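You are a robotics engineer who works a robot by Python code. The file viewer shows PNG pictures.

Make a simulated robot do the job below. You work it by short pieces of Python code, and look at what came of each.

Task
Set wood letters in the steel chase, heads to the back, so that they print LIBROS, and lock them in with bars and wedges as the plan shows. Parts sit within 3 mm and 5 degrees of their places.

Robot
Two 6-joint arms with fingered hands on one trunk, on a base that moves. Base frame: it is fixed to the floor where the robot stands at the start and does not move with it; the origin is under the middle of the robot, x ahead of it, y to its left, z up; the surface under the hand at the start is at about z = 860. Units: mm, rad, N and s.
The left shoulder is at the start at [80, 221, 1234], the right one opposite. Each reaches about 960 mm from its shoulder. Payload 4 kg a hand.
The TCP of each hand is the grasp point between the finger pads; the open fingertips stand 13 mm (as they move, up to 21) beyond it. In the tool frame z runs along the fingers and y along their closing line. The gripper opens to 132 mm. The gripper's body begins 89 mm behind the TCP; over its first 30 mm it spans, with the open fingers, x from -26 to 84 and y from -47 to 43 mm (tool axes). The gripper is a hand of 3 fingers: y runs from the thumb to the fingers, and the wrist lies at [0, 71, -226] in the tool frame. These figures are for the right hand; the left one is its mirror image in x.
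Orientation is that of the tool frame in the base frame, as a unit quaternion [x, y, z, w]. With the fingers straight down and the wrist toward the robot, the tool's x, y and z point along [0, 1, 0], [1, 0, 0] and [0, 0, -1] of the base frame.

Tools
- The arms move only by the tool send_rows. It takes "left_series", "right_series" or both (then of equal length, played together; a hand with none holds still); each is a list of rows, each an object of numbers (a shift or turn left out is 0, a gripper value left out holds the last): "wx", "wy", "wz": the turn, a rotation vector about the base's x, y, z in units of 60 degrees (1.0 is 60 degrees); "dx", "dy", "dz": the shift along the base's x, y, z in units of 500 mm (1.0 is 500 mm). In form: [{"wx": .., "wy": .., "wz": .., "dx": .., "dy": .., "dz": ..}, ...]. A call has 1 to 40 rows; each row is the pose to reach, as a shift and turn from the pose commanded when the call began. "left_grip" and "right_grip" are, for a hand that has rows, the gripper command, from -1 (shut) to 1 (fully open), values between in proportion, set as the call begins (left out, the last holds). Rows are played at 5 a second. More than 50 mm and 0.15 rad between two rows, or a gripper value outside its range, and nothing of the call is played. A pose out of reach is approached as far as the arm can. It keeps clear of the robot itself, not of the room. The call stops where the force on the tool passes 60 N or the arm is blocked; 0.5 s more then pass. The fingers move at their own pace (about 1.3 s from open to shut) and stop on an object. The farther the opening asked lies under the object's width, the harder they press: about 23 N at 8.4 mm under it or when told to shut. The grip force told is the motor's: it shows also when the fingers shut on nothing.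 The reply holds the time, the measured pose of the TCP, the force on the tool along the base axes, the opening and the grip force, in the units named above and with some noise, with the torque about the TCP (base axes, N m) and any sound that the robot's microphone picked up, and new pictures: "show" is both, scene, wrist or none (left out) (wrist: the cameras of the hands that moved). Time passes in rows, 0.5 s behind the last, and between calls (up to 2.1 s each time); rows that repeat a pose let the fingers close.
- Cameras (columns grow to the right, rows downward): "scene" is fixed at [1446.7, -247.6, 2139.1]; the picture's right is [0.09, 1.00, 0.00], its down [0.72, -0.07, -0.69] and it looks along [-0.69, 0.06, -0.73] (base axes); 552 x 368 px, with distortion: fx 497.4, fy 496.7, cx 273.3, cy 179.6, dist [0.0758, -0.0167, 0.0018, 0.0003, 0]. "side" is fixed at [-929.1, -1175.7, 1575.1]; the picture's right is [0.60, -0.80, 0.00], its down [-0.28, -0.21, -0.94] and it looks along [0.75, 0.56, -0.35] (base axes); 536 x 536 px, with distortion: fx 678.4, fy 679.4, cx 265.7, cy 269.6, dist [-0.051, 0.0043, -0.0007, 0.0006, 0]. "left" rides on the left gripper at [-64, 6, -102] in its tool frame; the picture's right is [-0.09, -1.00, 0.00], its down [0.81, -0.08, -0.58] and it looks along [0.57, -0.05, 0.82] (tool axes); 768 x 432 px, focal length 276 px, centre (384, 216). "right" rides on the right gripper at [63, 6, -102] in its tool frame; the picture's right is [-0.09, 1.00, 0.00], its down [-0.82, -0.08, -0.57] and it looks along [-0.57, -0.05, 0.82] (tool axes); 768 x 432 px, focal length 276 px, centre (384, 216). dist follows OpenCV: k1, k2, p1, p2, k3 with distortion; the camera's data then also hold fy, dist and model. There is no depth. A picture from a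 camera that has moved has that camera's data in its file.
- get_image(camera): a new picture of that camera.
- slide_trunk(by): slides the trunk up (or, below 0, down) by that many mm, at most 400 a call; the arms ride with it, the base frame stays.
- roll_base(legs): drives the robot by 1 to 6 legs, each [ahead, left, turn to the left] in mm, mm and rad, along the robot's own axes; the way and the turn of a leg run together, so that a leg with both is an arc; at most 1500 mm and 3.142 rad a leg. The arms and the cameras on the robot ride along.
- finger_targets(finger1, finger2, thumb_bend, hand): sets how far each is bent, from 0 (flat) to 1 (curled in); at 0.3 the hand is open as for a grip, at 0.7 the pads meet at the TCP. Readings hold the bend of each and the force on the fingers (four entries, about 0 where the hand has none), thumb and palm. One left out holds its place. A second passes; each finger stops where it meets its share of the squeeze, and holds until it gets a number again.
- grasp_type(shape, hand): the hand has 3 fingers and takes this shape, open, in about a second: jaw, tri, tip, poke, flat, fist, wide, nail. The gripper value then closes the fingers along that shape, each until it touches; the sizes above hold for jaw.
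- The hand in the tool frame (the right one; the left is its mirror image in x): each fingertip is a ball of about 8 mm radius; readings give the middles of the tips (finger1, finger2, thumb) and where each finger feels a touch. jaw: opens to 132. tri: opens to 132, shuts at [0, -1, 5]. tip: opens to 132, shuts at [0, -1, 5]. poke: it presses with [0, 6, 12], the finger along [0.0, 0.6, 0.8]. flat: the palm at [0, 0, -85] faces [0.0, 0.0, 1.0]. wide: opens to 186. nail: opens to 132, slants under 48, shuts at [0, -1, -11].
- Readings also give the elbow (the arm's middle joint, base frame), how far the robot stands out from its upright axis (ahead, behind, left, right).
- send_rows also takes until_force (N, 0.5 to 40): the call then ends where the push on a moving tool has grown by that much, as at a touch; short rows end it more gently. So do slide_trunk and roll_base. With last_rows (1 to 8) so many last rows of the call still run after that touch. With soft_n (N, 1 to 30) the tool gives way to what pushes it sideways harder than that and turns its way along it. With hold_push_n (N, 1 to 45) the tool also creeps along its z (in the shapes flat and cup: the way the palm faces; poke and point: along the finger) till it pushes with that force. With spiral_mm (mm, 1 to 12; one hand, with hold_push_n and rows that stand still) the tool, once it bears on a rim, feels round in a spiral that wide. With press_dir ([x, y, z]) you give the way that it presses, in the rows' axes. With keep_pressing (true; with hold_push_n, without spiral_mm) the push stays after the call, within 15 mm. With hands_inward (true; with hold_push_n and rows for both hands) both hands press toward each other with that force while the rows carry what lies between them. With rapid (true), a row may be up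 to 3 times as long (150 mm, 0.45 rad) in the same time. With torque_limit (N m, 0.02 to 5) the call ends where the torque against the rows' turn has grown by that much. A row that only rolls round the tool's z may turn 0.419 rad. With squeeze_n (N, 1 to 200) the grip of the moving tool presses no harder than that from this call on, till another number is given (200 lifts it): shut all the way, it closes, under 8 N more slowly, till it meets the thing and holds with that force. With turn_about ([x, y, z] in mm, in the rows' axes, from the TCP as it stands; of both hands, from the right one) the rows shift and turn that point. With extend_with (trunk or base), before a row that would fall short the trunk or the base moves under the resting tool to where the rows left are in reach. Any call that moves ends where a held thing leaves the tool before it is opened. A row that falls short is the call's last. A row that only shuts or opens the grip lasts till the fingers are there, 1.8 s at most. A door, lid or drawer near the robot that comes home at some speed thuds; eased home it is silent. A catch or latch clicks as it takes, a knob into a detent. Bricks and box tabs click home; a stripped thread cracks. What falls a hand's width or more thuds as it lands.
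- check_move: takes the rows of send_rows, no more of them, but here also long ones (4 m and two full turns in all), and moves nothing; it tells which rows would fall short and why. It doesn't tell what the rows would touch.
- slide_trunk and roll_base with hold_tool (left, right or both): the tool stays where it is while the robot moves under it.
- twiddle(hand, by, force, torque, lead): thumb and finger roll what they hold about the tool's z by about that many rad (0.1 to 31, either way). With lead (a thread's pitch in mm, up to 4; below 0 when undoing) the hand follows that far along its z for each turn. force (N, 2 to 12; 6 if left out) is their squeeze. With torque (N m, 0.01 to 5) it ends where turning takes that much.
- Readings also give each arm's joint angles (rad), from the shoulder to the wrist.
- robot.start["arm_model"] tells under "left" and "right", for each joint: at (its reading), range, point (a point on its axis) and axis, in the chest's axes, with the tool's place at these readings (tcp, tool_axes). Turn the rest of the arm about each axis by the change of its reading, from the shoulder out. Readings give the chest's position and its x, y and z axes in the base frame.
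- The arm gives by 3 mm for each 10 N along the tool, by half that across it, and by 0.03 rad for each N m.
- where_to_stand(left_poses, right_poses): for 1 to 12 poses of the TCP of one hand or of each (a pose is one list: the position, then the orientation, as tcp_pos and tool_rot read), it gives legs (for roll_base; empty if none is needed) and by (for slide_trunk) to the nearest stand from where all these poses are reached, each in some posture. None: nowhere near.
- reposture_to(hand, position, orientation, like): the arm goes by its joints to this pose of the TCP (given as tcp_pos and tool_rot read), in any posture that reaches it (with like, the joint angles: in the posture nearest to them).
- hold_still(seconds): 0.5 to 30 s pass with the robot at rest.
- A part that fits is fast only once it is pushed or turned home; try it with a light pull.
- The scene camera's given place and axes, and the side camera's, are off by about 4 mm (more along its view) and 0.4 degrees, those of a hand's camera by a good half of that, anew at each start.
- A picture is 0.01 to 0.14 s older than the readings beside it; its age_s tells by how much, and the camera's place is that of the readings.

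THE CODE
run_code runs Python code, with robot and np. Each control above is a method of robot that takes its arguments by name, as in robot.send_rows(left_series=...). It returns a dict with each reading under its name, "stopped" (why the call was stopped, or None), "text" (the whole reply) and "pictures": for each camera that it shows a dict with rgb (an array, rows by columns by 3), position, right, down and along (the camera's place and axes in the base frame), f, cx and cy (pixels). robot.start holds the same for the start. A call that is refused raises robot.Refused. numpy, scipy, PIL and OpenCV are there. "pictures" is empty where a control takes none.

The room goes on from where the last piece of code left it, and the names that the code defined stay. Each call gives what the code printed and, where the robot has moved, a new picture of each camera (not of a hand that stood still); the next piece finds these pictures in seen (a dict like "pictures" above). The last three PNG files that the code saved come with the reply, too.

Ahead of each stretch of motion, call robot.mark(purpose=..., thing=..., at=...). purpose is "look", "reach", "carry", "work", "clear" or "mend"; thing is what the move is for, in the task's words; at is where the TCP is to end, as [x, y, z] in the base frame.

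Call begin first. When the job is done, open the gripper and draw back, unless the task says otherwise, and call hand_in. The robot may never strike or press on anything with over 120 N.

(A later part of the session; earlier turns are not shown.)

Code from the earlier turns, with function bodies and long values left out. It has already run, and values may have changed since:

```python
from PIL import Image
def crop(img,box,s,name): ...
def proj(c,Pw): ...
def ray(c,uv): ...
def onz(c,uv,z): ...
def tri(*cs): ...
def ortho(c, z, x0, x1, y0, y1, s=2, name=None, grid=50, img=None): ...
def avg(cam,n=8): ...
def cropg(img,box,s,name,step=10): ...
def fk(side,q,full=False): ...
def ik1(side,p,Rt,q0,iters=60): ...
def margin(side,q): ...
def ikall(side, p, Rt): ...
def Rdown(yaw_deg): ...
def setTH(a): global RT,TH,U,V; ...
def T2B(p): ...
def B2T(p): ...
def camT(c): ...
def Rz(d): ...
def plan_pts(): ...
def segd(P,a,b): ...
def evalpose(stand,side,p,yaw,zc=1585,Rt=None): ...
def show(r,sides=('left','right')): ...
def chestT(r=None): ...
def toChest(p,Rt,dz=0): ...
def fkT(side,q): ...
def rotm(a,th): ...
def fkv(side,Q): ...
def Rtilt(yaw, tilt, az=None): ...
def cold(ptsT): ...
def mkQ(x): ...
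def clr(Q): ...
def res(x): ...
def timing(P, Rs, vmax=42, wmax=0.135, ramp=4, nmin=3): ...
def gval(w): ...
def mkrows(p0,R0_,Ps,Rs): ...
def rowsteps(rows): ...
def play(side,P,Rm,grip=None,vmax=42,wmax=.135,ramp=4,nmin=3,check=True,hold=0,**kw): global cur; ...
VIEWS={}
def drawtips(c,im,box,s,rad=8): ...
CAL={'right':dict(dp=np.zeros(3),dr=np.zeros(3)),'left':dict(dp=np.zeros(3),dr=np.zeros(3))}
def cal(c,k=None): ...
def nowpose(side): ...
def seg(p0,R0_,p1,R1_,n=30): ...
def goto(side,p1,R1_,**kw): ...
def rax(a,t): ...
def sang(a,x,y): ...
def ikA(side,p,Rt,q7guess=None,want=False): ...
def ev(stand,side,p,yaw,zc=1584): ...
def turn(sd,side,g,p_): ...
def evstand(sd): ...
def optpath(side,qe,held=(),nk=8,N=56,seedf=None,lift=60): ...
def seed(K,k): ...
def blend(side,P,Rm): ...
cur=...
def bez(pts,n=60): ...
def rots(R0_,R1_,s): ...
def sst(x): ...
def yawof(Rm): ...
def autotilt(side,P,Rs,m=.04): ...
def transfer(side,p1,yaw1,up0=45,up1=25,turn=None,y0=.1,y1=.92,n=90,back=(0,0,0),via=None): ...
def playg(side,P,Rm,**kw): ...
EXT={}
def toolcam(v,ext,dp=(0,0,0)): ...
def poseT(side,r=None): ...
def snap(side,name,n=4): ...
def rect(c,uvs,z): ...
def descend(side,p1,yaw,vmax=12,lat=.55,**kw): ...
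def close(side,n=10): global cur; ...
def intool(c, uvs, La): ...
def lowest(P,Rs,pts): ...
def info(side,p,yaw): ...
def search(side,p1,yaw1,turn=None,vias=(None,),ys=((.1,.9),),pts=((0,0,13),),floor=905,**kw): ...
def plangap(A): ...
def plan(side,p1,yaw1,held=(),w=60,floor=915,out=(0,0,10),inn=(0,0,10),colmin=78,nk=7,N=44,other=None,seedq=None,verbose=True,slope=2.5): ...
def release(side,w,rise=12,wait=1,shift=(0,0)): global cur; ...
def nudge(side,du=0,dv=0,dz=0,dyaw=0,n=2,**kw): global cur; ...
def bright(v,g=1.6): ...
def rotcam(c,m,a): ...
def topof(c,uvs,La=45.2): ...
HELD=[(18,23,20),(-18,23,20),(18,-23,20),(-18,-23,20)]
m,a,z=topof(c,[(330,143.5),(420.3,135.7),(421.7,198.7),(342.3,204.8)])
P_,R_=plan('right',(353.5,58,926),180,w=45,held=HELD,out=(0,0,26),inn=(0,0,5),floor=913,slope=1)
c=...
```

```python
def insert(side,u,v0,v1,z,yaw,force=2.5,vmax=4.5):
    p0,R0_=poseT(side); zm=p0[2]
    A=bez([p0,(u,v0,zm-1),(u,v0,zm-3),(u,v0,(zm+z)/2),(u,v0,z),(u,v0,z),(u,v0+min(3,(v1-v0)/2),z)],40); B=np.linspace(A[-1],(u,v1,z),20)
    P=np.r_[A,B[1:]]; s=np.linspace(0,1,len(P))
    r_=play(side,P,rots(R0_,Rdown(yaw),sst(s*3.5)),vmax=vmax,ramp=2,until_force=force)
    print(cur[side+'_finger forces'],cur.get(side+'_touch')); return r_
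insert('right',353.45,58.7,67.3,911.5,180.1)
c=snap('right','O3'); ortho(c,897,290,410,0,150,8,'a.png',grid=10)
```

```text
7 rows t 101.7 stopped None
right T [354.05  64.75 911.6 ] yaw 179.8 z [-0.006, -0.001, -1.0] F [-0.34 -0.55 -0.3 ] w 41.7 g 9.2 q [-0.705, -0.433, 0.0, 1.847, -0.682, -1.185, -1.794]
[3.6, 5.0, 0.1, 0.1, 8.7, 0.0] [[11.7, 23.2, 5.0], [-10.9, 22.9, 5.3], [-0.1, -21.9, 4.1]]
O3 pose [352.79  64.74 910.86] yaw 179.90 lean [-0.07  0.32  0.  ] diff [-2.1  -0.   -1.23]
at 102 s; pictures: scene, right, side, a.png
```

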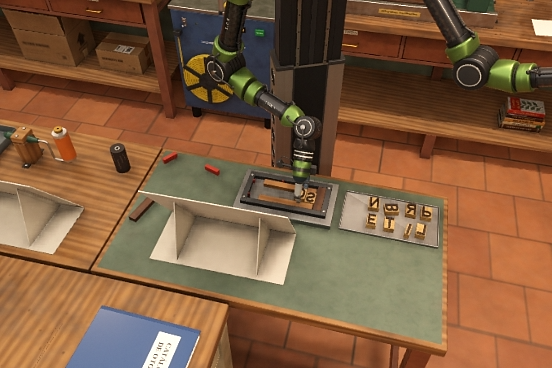

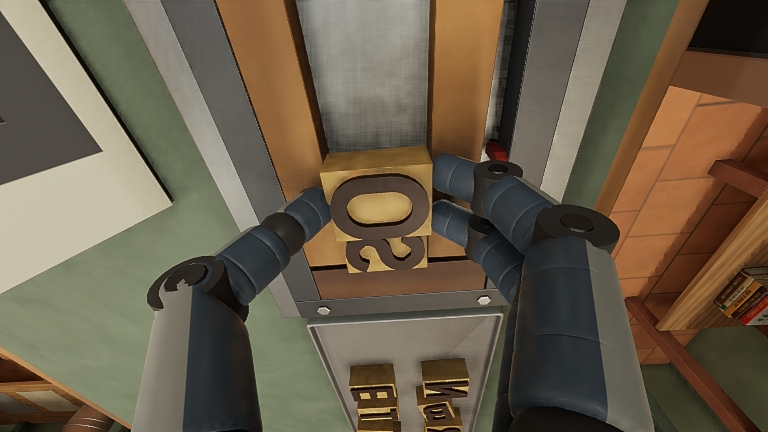

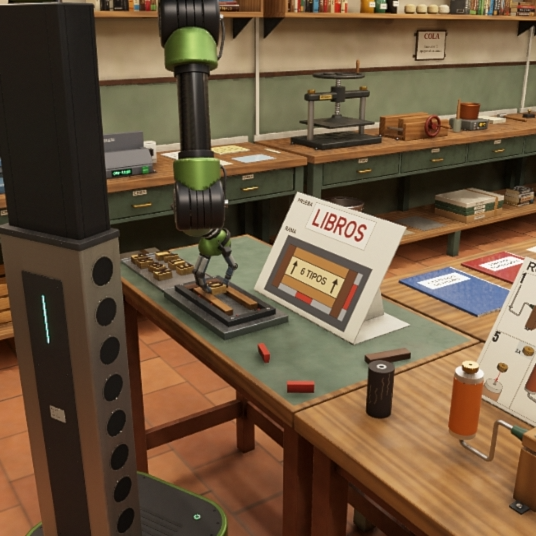

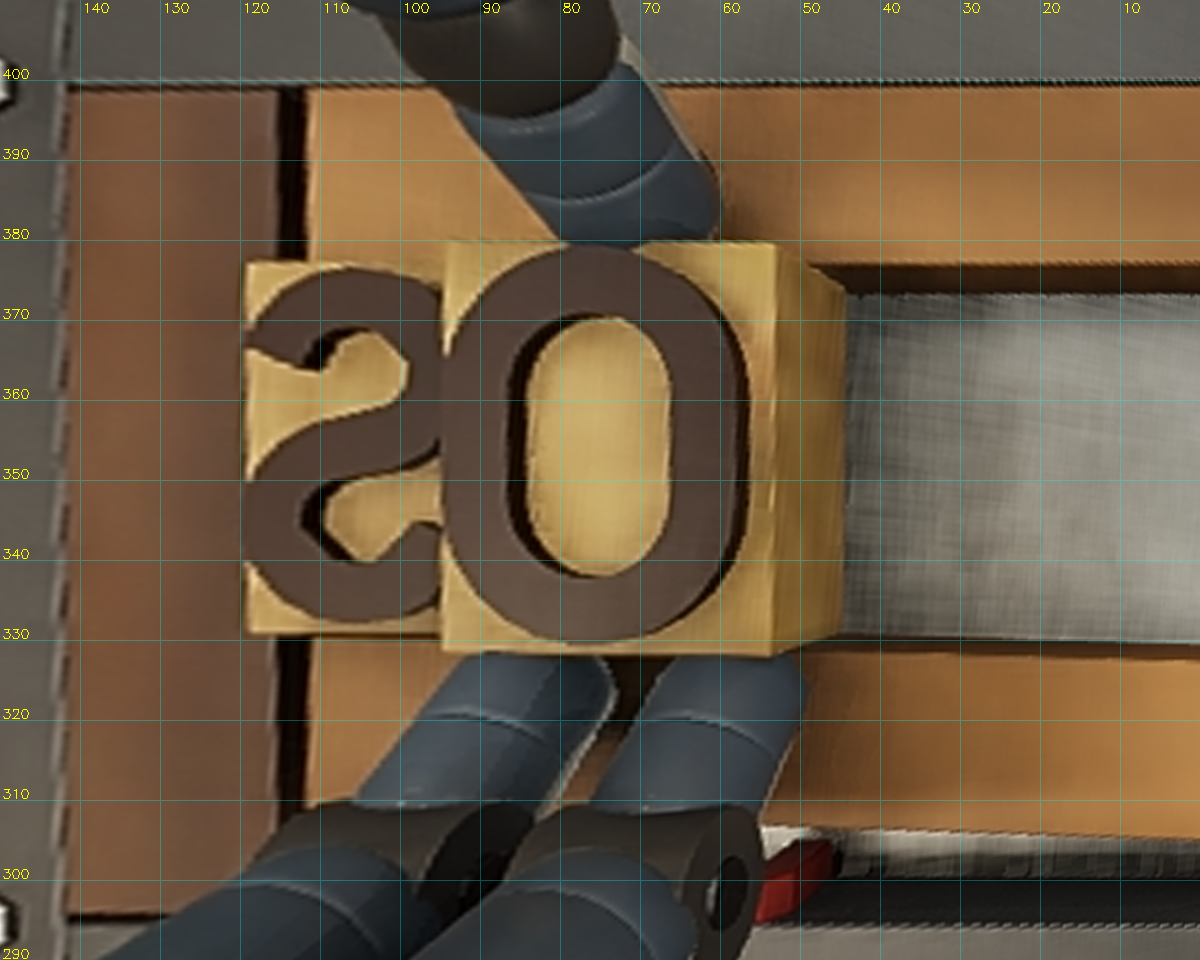

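```python
robot.mark(purpose='clear',thing='letter O',at=T2B([353.5,65,925]).tolist())
release('right',55,rise=14)
c=snap('right','O4'); ortho(c,897,280,420,0,160,8,'a.png',grid=10)
for a_ in (('left',(310,428,885),0),('left',(310,428,915),0),('left',(310,428,885),180),('left',(353.5,31,911),180),('left',(353.5,31,911),0),('left',(320,367,885),-75),('left',(353.5,-2,911),0),('left',(353.5,-2,926),0),('left',(398,425,885),-9),('left',(388,463,885),-4),('right',(509,-437,877),-13.5),('right',(509,-437,905),-13.5),('right',(347,-82,910),0),('right',(347,-82,910),180)): info(*a_)
PR,RR=plan('right',(509,-437,907),-13.5,w=100,out=(0,0,2),inn=(0,0,5),floor=912,slope=1)
PLf,RLf=plan('left',(310,428,916),Rtilt(0,3,30),w=70,out=(0,0,-1),inn=(0,0,10),floor=912,slope=1)
```

```text
t 103.7 stopped None
right T [353.69  66.32 924.1 ] yaw 180.0 z [-0.006, -0.001, -1.0] F [ 0.13 -0.06 -0.7 ] w 54.1 g 0.0 q [-0.707, -0.44, 0.0, 1.89, -0.674, -1.216, -1.817]
O4 pose [352.59  66.6  924.29] yaw 179.92 lean [-0.1   0.37  0.  ] diff [-1.84  0.46  0.32]
left (310, 428, 885) 0 True [-0.05  0.11  1.25 -0.28 -2.01 -0.43] m -0.00 col 235
left (310, 428, 915) 0 True [-0.05  0.09  1.37 -0.29 -2.1  -0.46] m -0.09 col 228
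left (310, 428, 885) 180 True [ 0.14 -0.23  1.61  0.5  -0.84  2.31] m 0.69 col 129
left (353.5, 31, 911) 180 True [-1.16 -0.02  1.49 -0.53 -0.97 -2.23] m 0.70 col 164
left (353.5, 31, 911) 0 True [-0.97  0.32  1.05  0.36 -1.97  0.56] m 0.03 col 223
left (320, 367, 885) -75 True [-0.37 -0.09  1.48 -0.68 -1.55 -1.32] m 0.46 col 171
left (353.5, -2, 911) 0 True [-1.03  0.38  0.95  0.38 -1.93  0.6 ] m 0.08 col 226
left (353.5, -2, 926) 0 True [-1.03  0.37  1.03  0.39 -1.98  0.62] m 0.03 col 223
left (398, 425, 885) -9 True [-0.15  0.36  0.9  -0.3  -1.9  -0.46] m 0.11 col 312
left (388, 463, 885) -4 True [-0.06  0.39  0.86 -0.31 -1.88 -0.46] m 0.12 col 325
right (509, -437, 877) -13.5 True [ 1.16  0.45  0.74 -0.31 -1.82 -0.45] m 0.19 col 355
right (509, -437, 905) -13.5 True [ 1.16  0.4   0.91 -0.32 -1.94 -0.49] m 0.07 col 338
right (347, -82, 910) 0 True [ 0.25 -0.39  1.81  0.15 -2.1   0.23] m -0.10 col 82
right (347, -82, 910) 180 True [-0.07 -0.73  1.97 -0.53 -0.69 -2.3 ] m 0.42 col 118
rows 29 len 579 rot 194 margins [0.71 0.67 0.63 2.13 0.04 1.18] col 78 plan 34 under floor 0.9 lean 3 top 967
[[353.0, 67.0, 924.0], [376.0, 5.0, 930.0], [398.0, -65.0, 935.0], [417.0, -137.0, 941.0], [430.0, -214.0, 948.0], [432.0, -294.0, 956.0], [440.0, -371.0, 967.0], [476.0, -423.0, 950.0], [509.0, -437.0, 907.0]]
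rows 18 len 576 rot 51 margins [1.16 1.11 0.97 2.31 0.01 2.04] col 186 plan 346 under floor 3.2 lean 30 top 1198
[[212.0, 886.0, 1198.0], [223.0, 852.0, 1133.0], [235.0, 804.0, 1080.0], [249.0, 749.0, 1038.0], [262.0, 690.0, 1003.0], [276.0, 629.0, 976.0], [287.0, 563.0, 961.0], [302.0, 490.0, 946.0], [310.0, 428.0, 916.0]]
at 104 s; pictures: scene, right, side, a.png
```

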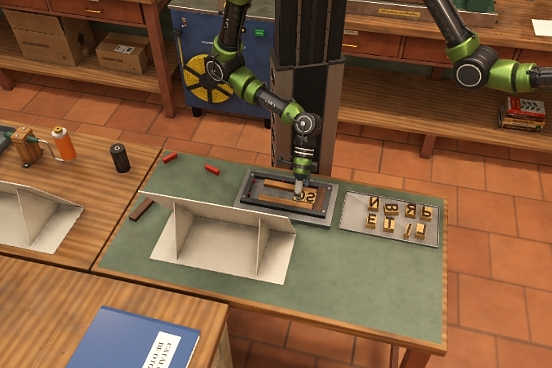

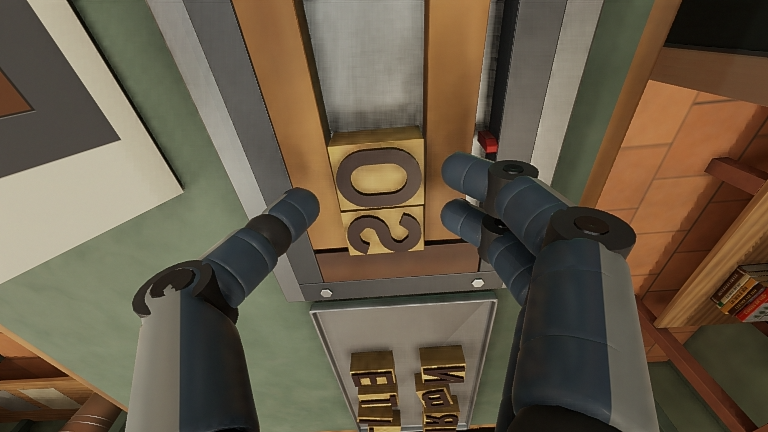

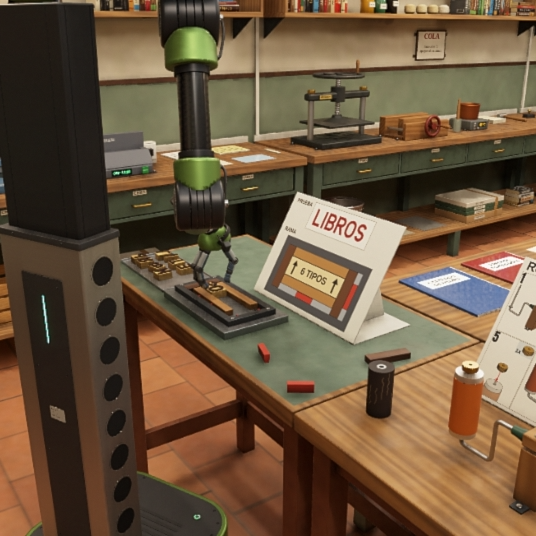

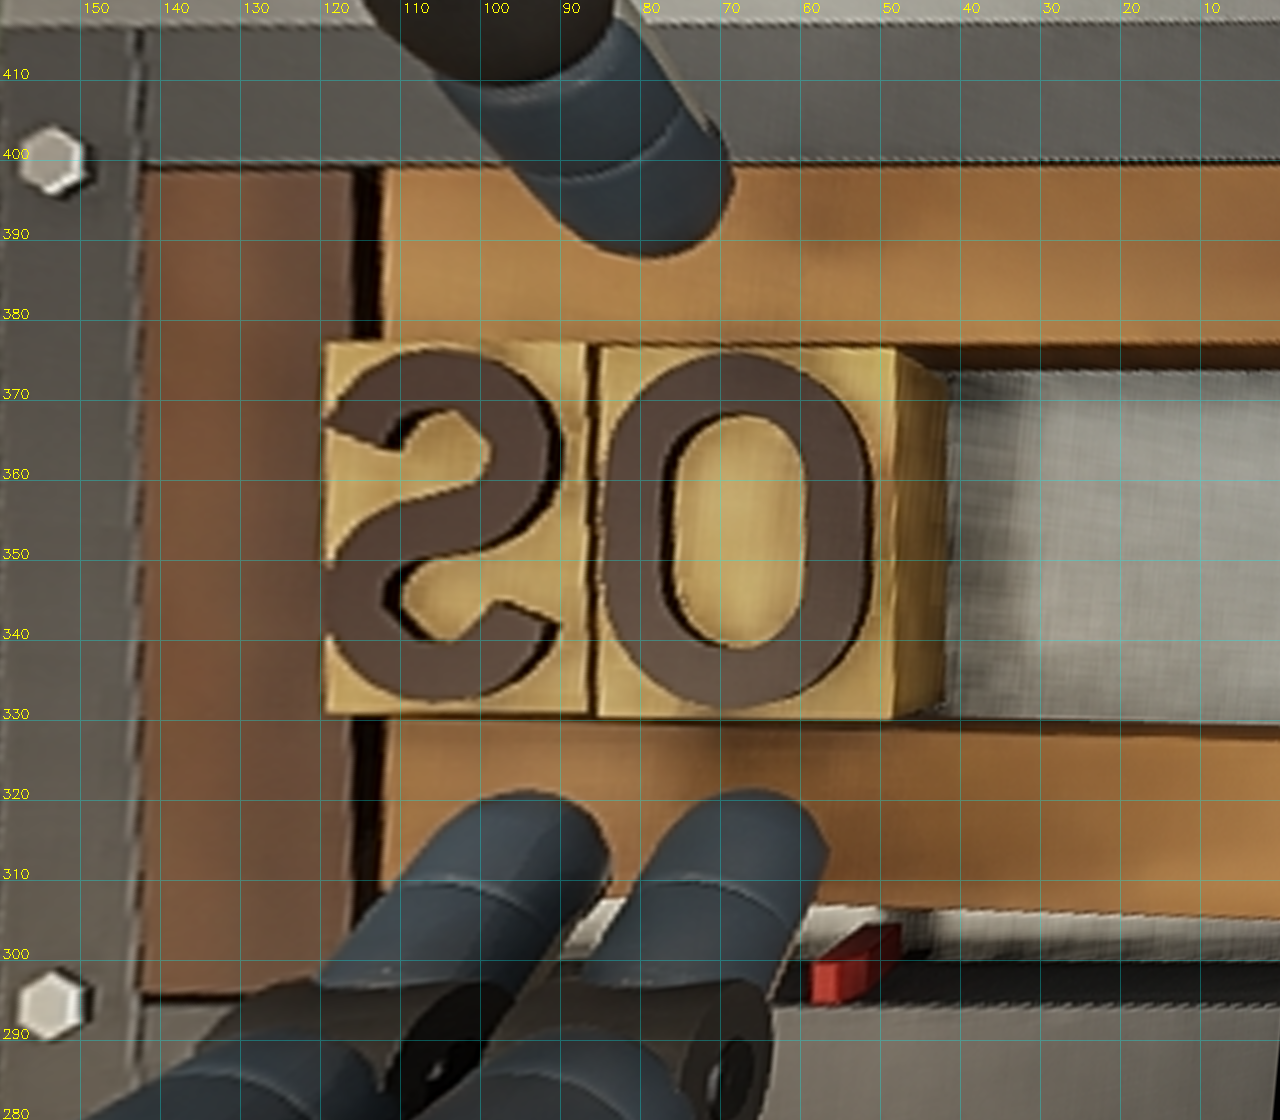

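```python
def play2(PRr,PLl,gr,gl,**kw):
    global cur
    n=max(len(timing(*PRr,vmax=40)[0]),len(timing(*PLl,vmax=40)[0])); a={}
    for side,(P,Rm) in (('right',PRr),('left',PLl)):
        Ps,Rs=timing(P,Rm,vmax=40,nmin=n); a[side+'_series']=mkrows(*poseT(side),Ps,Rs)
    t=robot.check_move(**a)['text']
    if not t.startswith('every row'): print('CHECK:',t); return None
    cur=robot.send_rows(**a,right_grip=gr,left_grip=gl,**kw); print(n,'rows'); show(cur); return cur
EXT['left']=[np.array([-64.1,5.9,-102.]),EXT['left'][1]]
PLf,RLf=plan('left',(310,428,913),Rtilt(0,7,25),w=70,out=(0,0,-1),inn=(0,0,10),floor=912,slope=1)
robot.mark(purpose='reach',thing='letter R (left hand) and second short dark bar (right hand)',at=T2B([310,428,885]).tolist())
if play2((PR,RR),(PLf,RLf),gval(122),gval(56)):
    cR=snap('right','db0'); c=snap('left','R0',8)
    ortho(bright(c,1.2),883.5,270,440,280,510,6,'a.png',grid=10)
    box=(260,110,500,270); im=cropg(bright(c,1.4)['rgb'],box,6,None); Image.fromarray(drawtips(c,im,np.array(box),6)).save('b.png'); print(c['tips'])
```

```text
rows 18 len 577 rot 50 margins [1.16 1.12 0.94 2.31 0.01 2.03] col 188 plan 345 under floor 3.8 lean 30 top 1198
[[212.0, 886.0, 1198.0], [223.0, 852.0, 1135.0], [235.0, 805.0, 1083.0], [248.0, 751.0, 1043.0], [262.0, 694.0, 1010.0], [276.0, 634.0, 984.0], [287.0, 568.0, 972.0], [303.0, 493.0, 953.0], [310.0, 428.0, 913.0]]
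29 rows
t 110.8 stopped None
left T [308.64 425.31 913.9 ] yaw -0.2 z [0.113, 0.05, -0.992] F [-0.63 -0.01  0.1 ] w 54.9 g 0.1 q [-0.052, -0.005, 0.0, 1.497, -0.279, -2.009, -0.433]
right T [ 511.45 -436.98  908.1 ] yaw -13.3 z [-0.004, -0.002, -1.0] F [0.62 0.65 0.  ] w 122.4 g 0.1 q [1.157, 0.389, 0.0, 0.944, -0.328, -1.957, -0.501]
db0 pose [ 510.76 -436.42  908.09] yaw -13.22 lean [-0.1   0.23  0.  ] diff [-1.14  0.94 -0.02]
R0 pose [309.13 425.96 912.16] yaw -0.13 lean [ 2.79 -6.51  0.  ] diff [ 0.82  1.08 -2.9 ]
[[-12.6  36.2   5.8]
 [ 11.9  35.8   6.1]
 [ -0.2 -37.    4.2]]
at 111 s; pictures: scene, right, left, side, a.png, b.png
```

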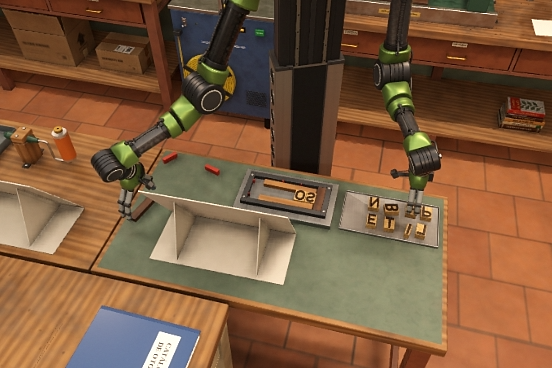

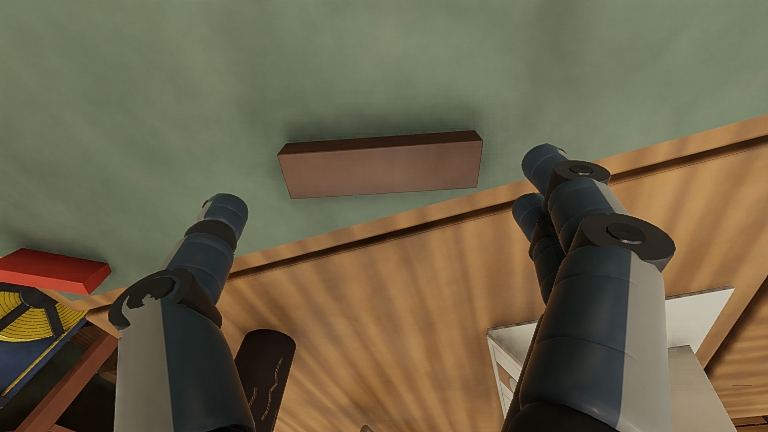

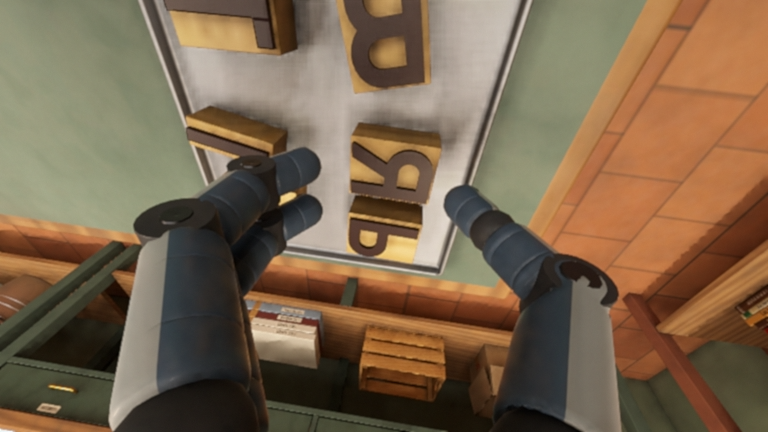

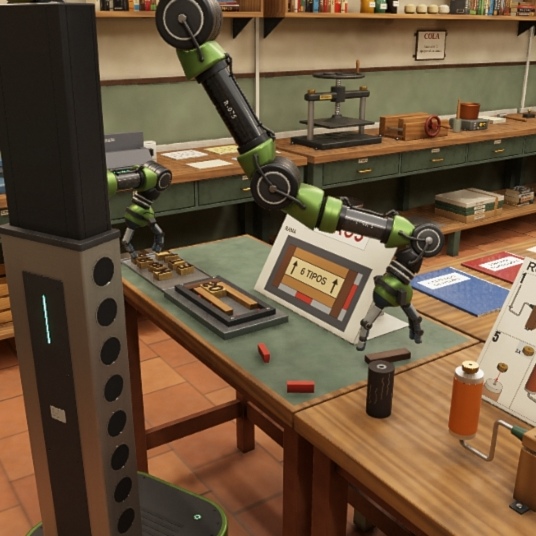

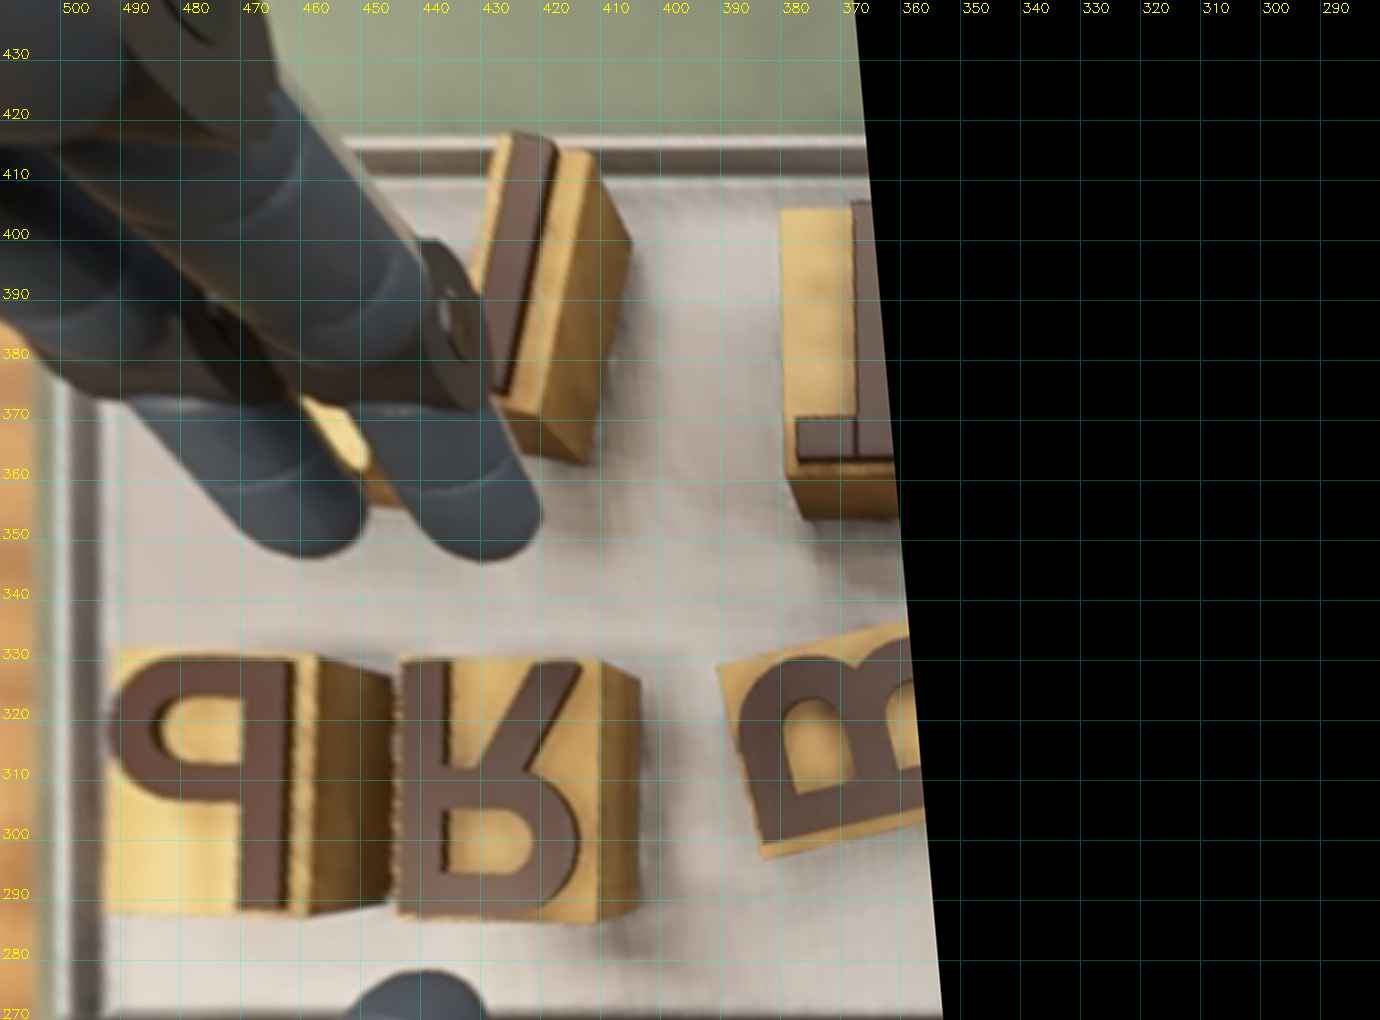

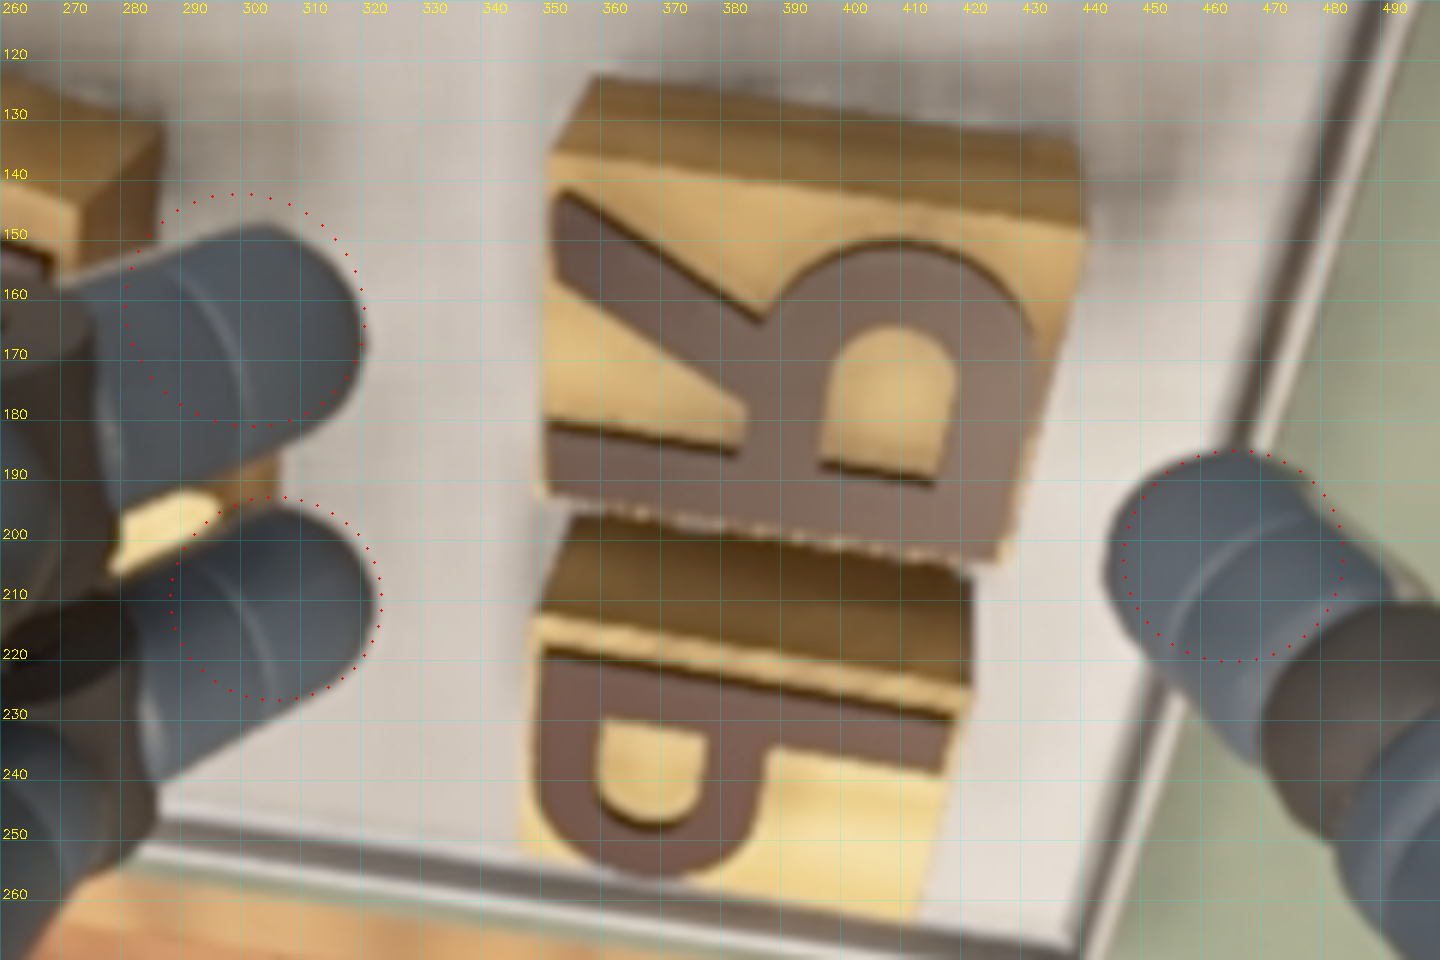

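```python
CAL['left']['dp']=np.array([.4,-.7,-1.5])
c=cal(VIEWS['R0'])
Rq=[(441.3,148.5),(351.5,135),(349.3,192.3),(426.8,204)]
m,a,z=topof(c,Rq); rect(c,Rq,883.5)
print(cur['trunk travel left (down, up)'],cur['chest position'])
for t in (0,1,2):
    q,ok=ikA('left',*toChest((m[0],m[1],884.7),Rtilt(a,t,25))); print(t,q)
print(ikA('left',*toChest(*poseT('left')))[0],cur['left_joint angles'])
goto('left',(m[0],m[1],884.7),Rtilt(a,0,25),check='only',vmax=10)
```

```text
top z 879.9 mid [308.4  427.63] a 45.2 @-0.8 b 34.3 @88.6
mid [308.25 425.64] a 44.0 @-0.8 b 33.3 @88.6
[-838.0, 2.0] [42.6, 24.4, 1585.4]
0 [-0.05  0.11  0.    1.25 -0.29 -2.   -0.45]
1 [-0.05  0.1   0.    1.27 -0.28 -1.99 -0.44]
2 [-0.05  0.08  0.    1.29 -0.28 -1.98 -0.44]
[-0.05  0.01  0.    1.48 -0.28 -2.   -0.43] [-0.052, -0.005, 0.0, 1.497, -0.279, -2.009, -0.433]
ok 5 (np.float64(9.32080200377992), np.float64(0.0420787343574927))
at 111 s; pictures: scene, side
```

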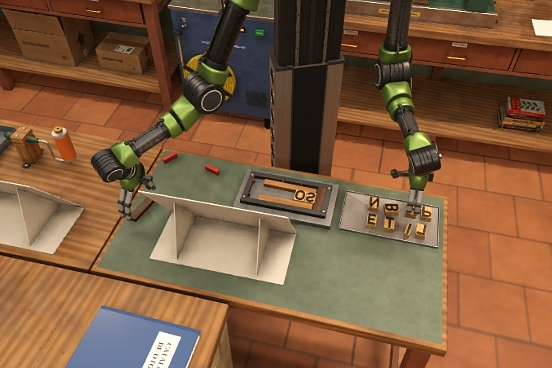

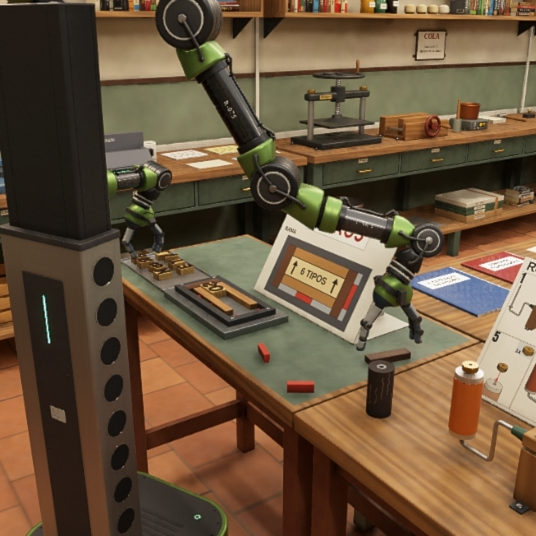

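```python
CAL['left']['dp']=np.array([.4,-.7,-2.3])
if descend('left',(308.6,427,882.8),-0.9,lat=.8,vmax=10):
    close('left',9); c=snap('left','R1',8); cropg(bright(c,1.3)['rgb'],(280,130,480,270),7,'b.png')
```

```text
CHECK: left hand would fall short: row 2, 3 (row 2: joint 5 at its end (1 is at the shoulder); short by 4.0 mm and 0.035 rad; another posture of the arm reaches the last pose; with extend_with the robot looks for a place from which the rows are in reach)
left fingertips at the last pose, as now bent (base frame): [[464.0, 274.0, 879.0], [473.0, 297.0, 879.0], [400.0, 311.0, 881.0]]
at 111 s; pictures: scene, side
```

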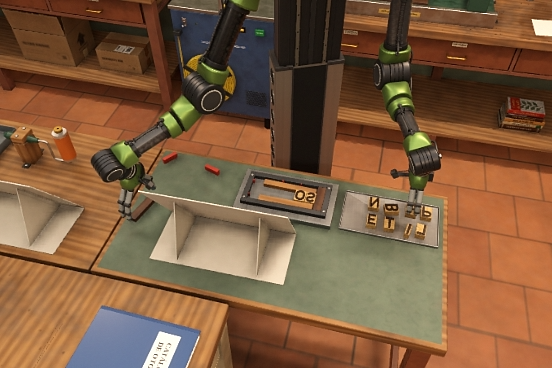

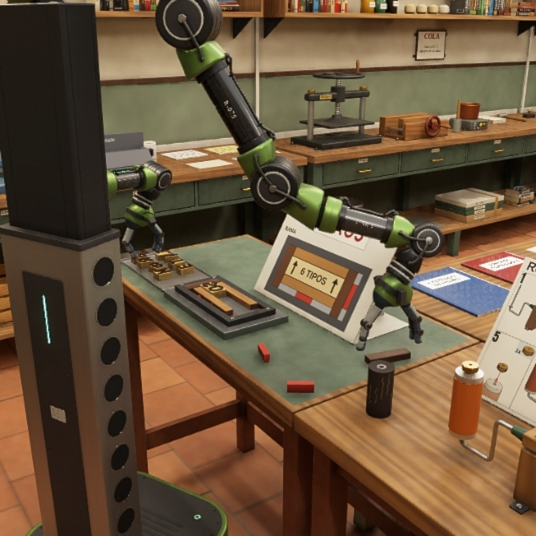

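```python
if goto('left',(308.6,427,882.8),Rtilt(-0.9,.7,15),vmax=10,wmax=.06,ramp=2):
    close('left',9); c=snap('left','R1',8); cropg(bright(c,1.3)['rgb'],(280,130,480,270),7,'b.png')
```

```text
5 rows t 112.9 stopped None
left T [307.81 427.03 885.6 ] yaw -0.5 z [0.008, 0.011, -1.0] F [ 0.65 -0.62  0.2 ] w 54.9 g 0.0 q [-0.052, 0.091, 0.0, 1.286, -0.286, -2.004, -0.442]
t 114.1 stopped None
left T [307.64 427.5  885.2 ] yaw -0.5 z [0.008, 0.011, -1.0] F [-0.01  0.63  0.  ] w 41.2 g 8.8 q [-0.052, 0.091, 0.0, 1.286, -0.288, -2.002, -0.442]
[4.3, 4.4, 0.1, 0.0, 8.8, 0.0] [[-12.4, 22.0, 4.9], [12.2, 21.9, 5.3], [0.1, -23.1, 4.7]] [[-12.7, 27.1, 5.3], [11.8, 28.1, 5.3], [0.4, -28.9, 3.9]]
R1 pose [308.32 427.57 884.28] yaw -0.59 lean [ 0.48 -0.4   0.  ] diff [ 1.14  0.12 -1.53]
at 114 s; pictures: scene, left, side, b.png
```

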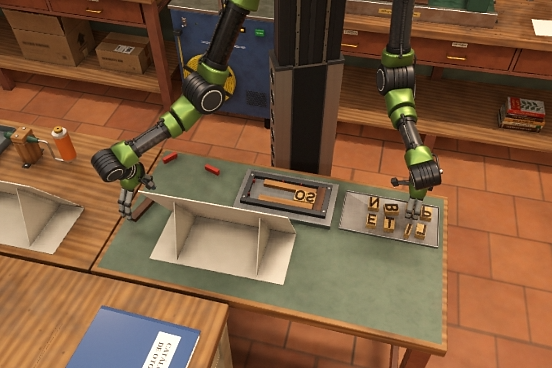

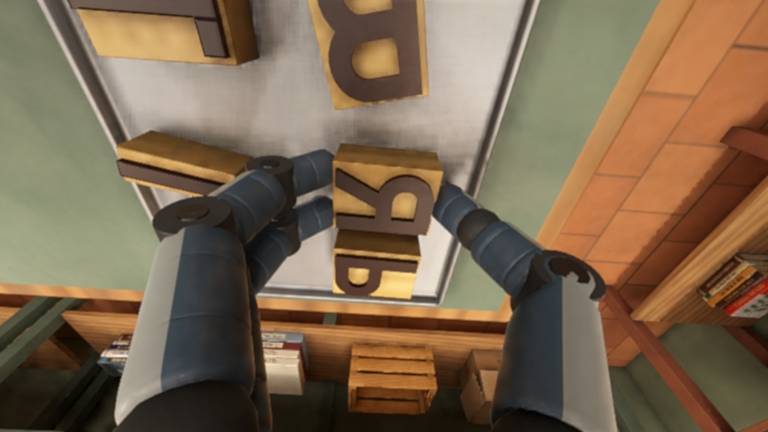

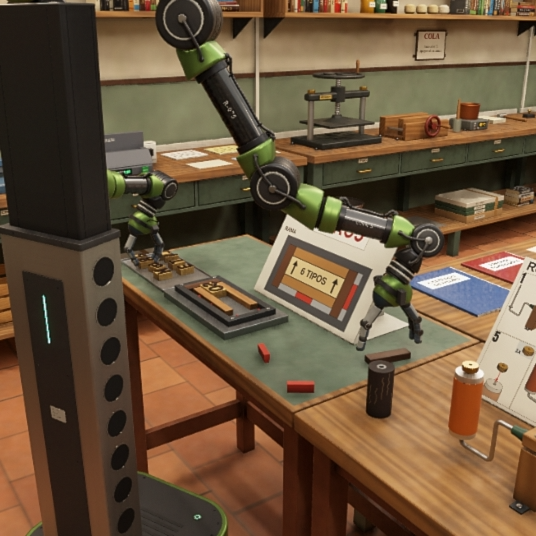

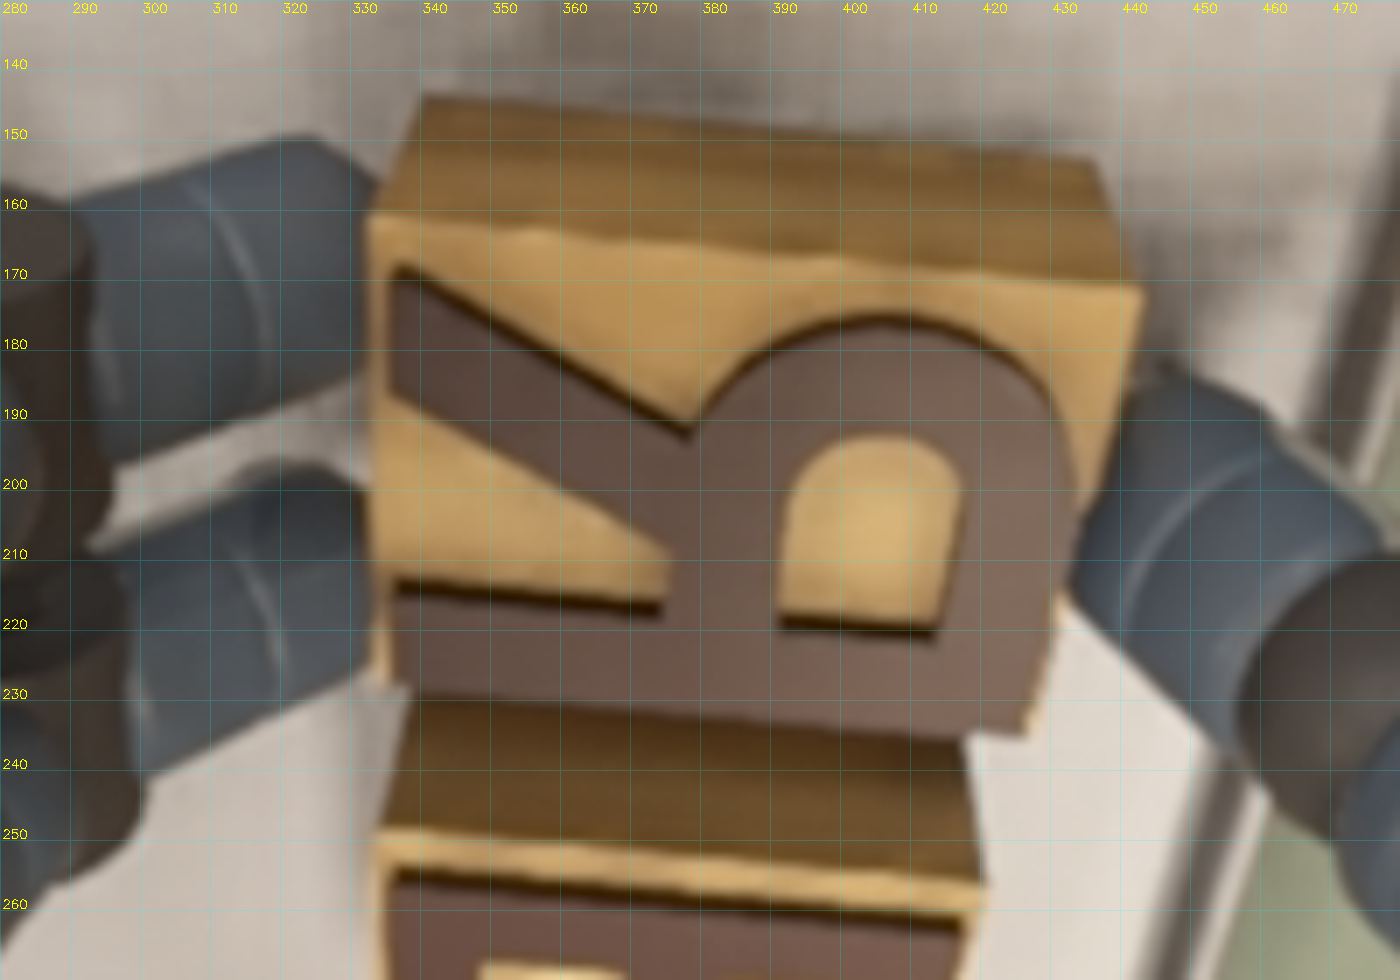

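```python
tR=intool(c,[(443.2,171.2),(332.3,160.7),(333.5,227),(427.5,234.5)],45.2)
robot.mark(purpose='carry',thing='letter R into the chase',at=T2B([353.3,31,911]).tolist())
P_,R_=plan('left',(353,23,926),180,w=45,held=HELD,out=(0,0,27),inn=(0,0,5),floor=913,slope=1)
if play('left',P_,R_,vmax=38):
    print(cur.get('left_touch'))
    c=snap('left','R2',8); ortho(c,897,280,420,-80,100,8,'a.png',grid=10); cropg(bright(c,1.3)['rgb'],(280,130,480,270),5,'b.png')
```

```text
top z 884.1 mid in tool [-1.21 -0.3   0.14] a [-0.12 45.2   0.31] b [33.89  0.08  0.29]
rows 28 len 457 rot 187 margins [0.69 1.03 0.87 2.18 0.01 0.75] col 164 plan 117 under floor 1.4 lean 8 top 948
[[308.0, 428.0, 884.0], [309.0, 426.0, 915.0], [314.0, 397.0, 945.0], [322.0, 338.0, 945.0], [332.0, 274.0, 943.0], [340.0, 214.0, 943.0], [347.0, 149.0, 944.0], [352.0, 83.0, 942.0], [353.0, 23.0, 926.0]]
28 rows t 120.1 stopped None
left T [352.73  22.84 928.1 ] yaw 179.5 z [-0.005, 0.003, -1.0] F [-0.06  1.04 -0.8 ] w 41.2 g 9.4 q [-1.182, -0.021, 0.0, 1.539, -0.522, -1.03, -2.257]
[[-12.2, 21.8, 4.9], [12.4, 22.0, 5.2], [0.0, -22.7, 4.5]]
R2 pose [353.56  22.23 926.54] yaw 179.60 lean [0.39 0.24 0.  ] diff [ 1.39 -1.01 -2.6 ]
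at 120 s; pictures: scene, left, side, a.png, b.png
```

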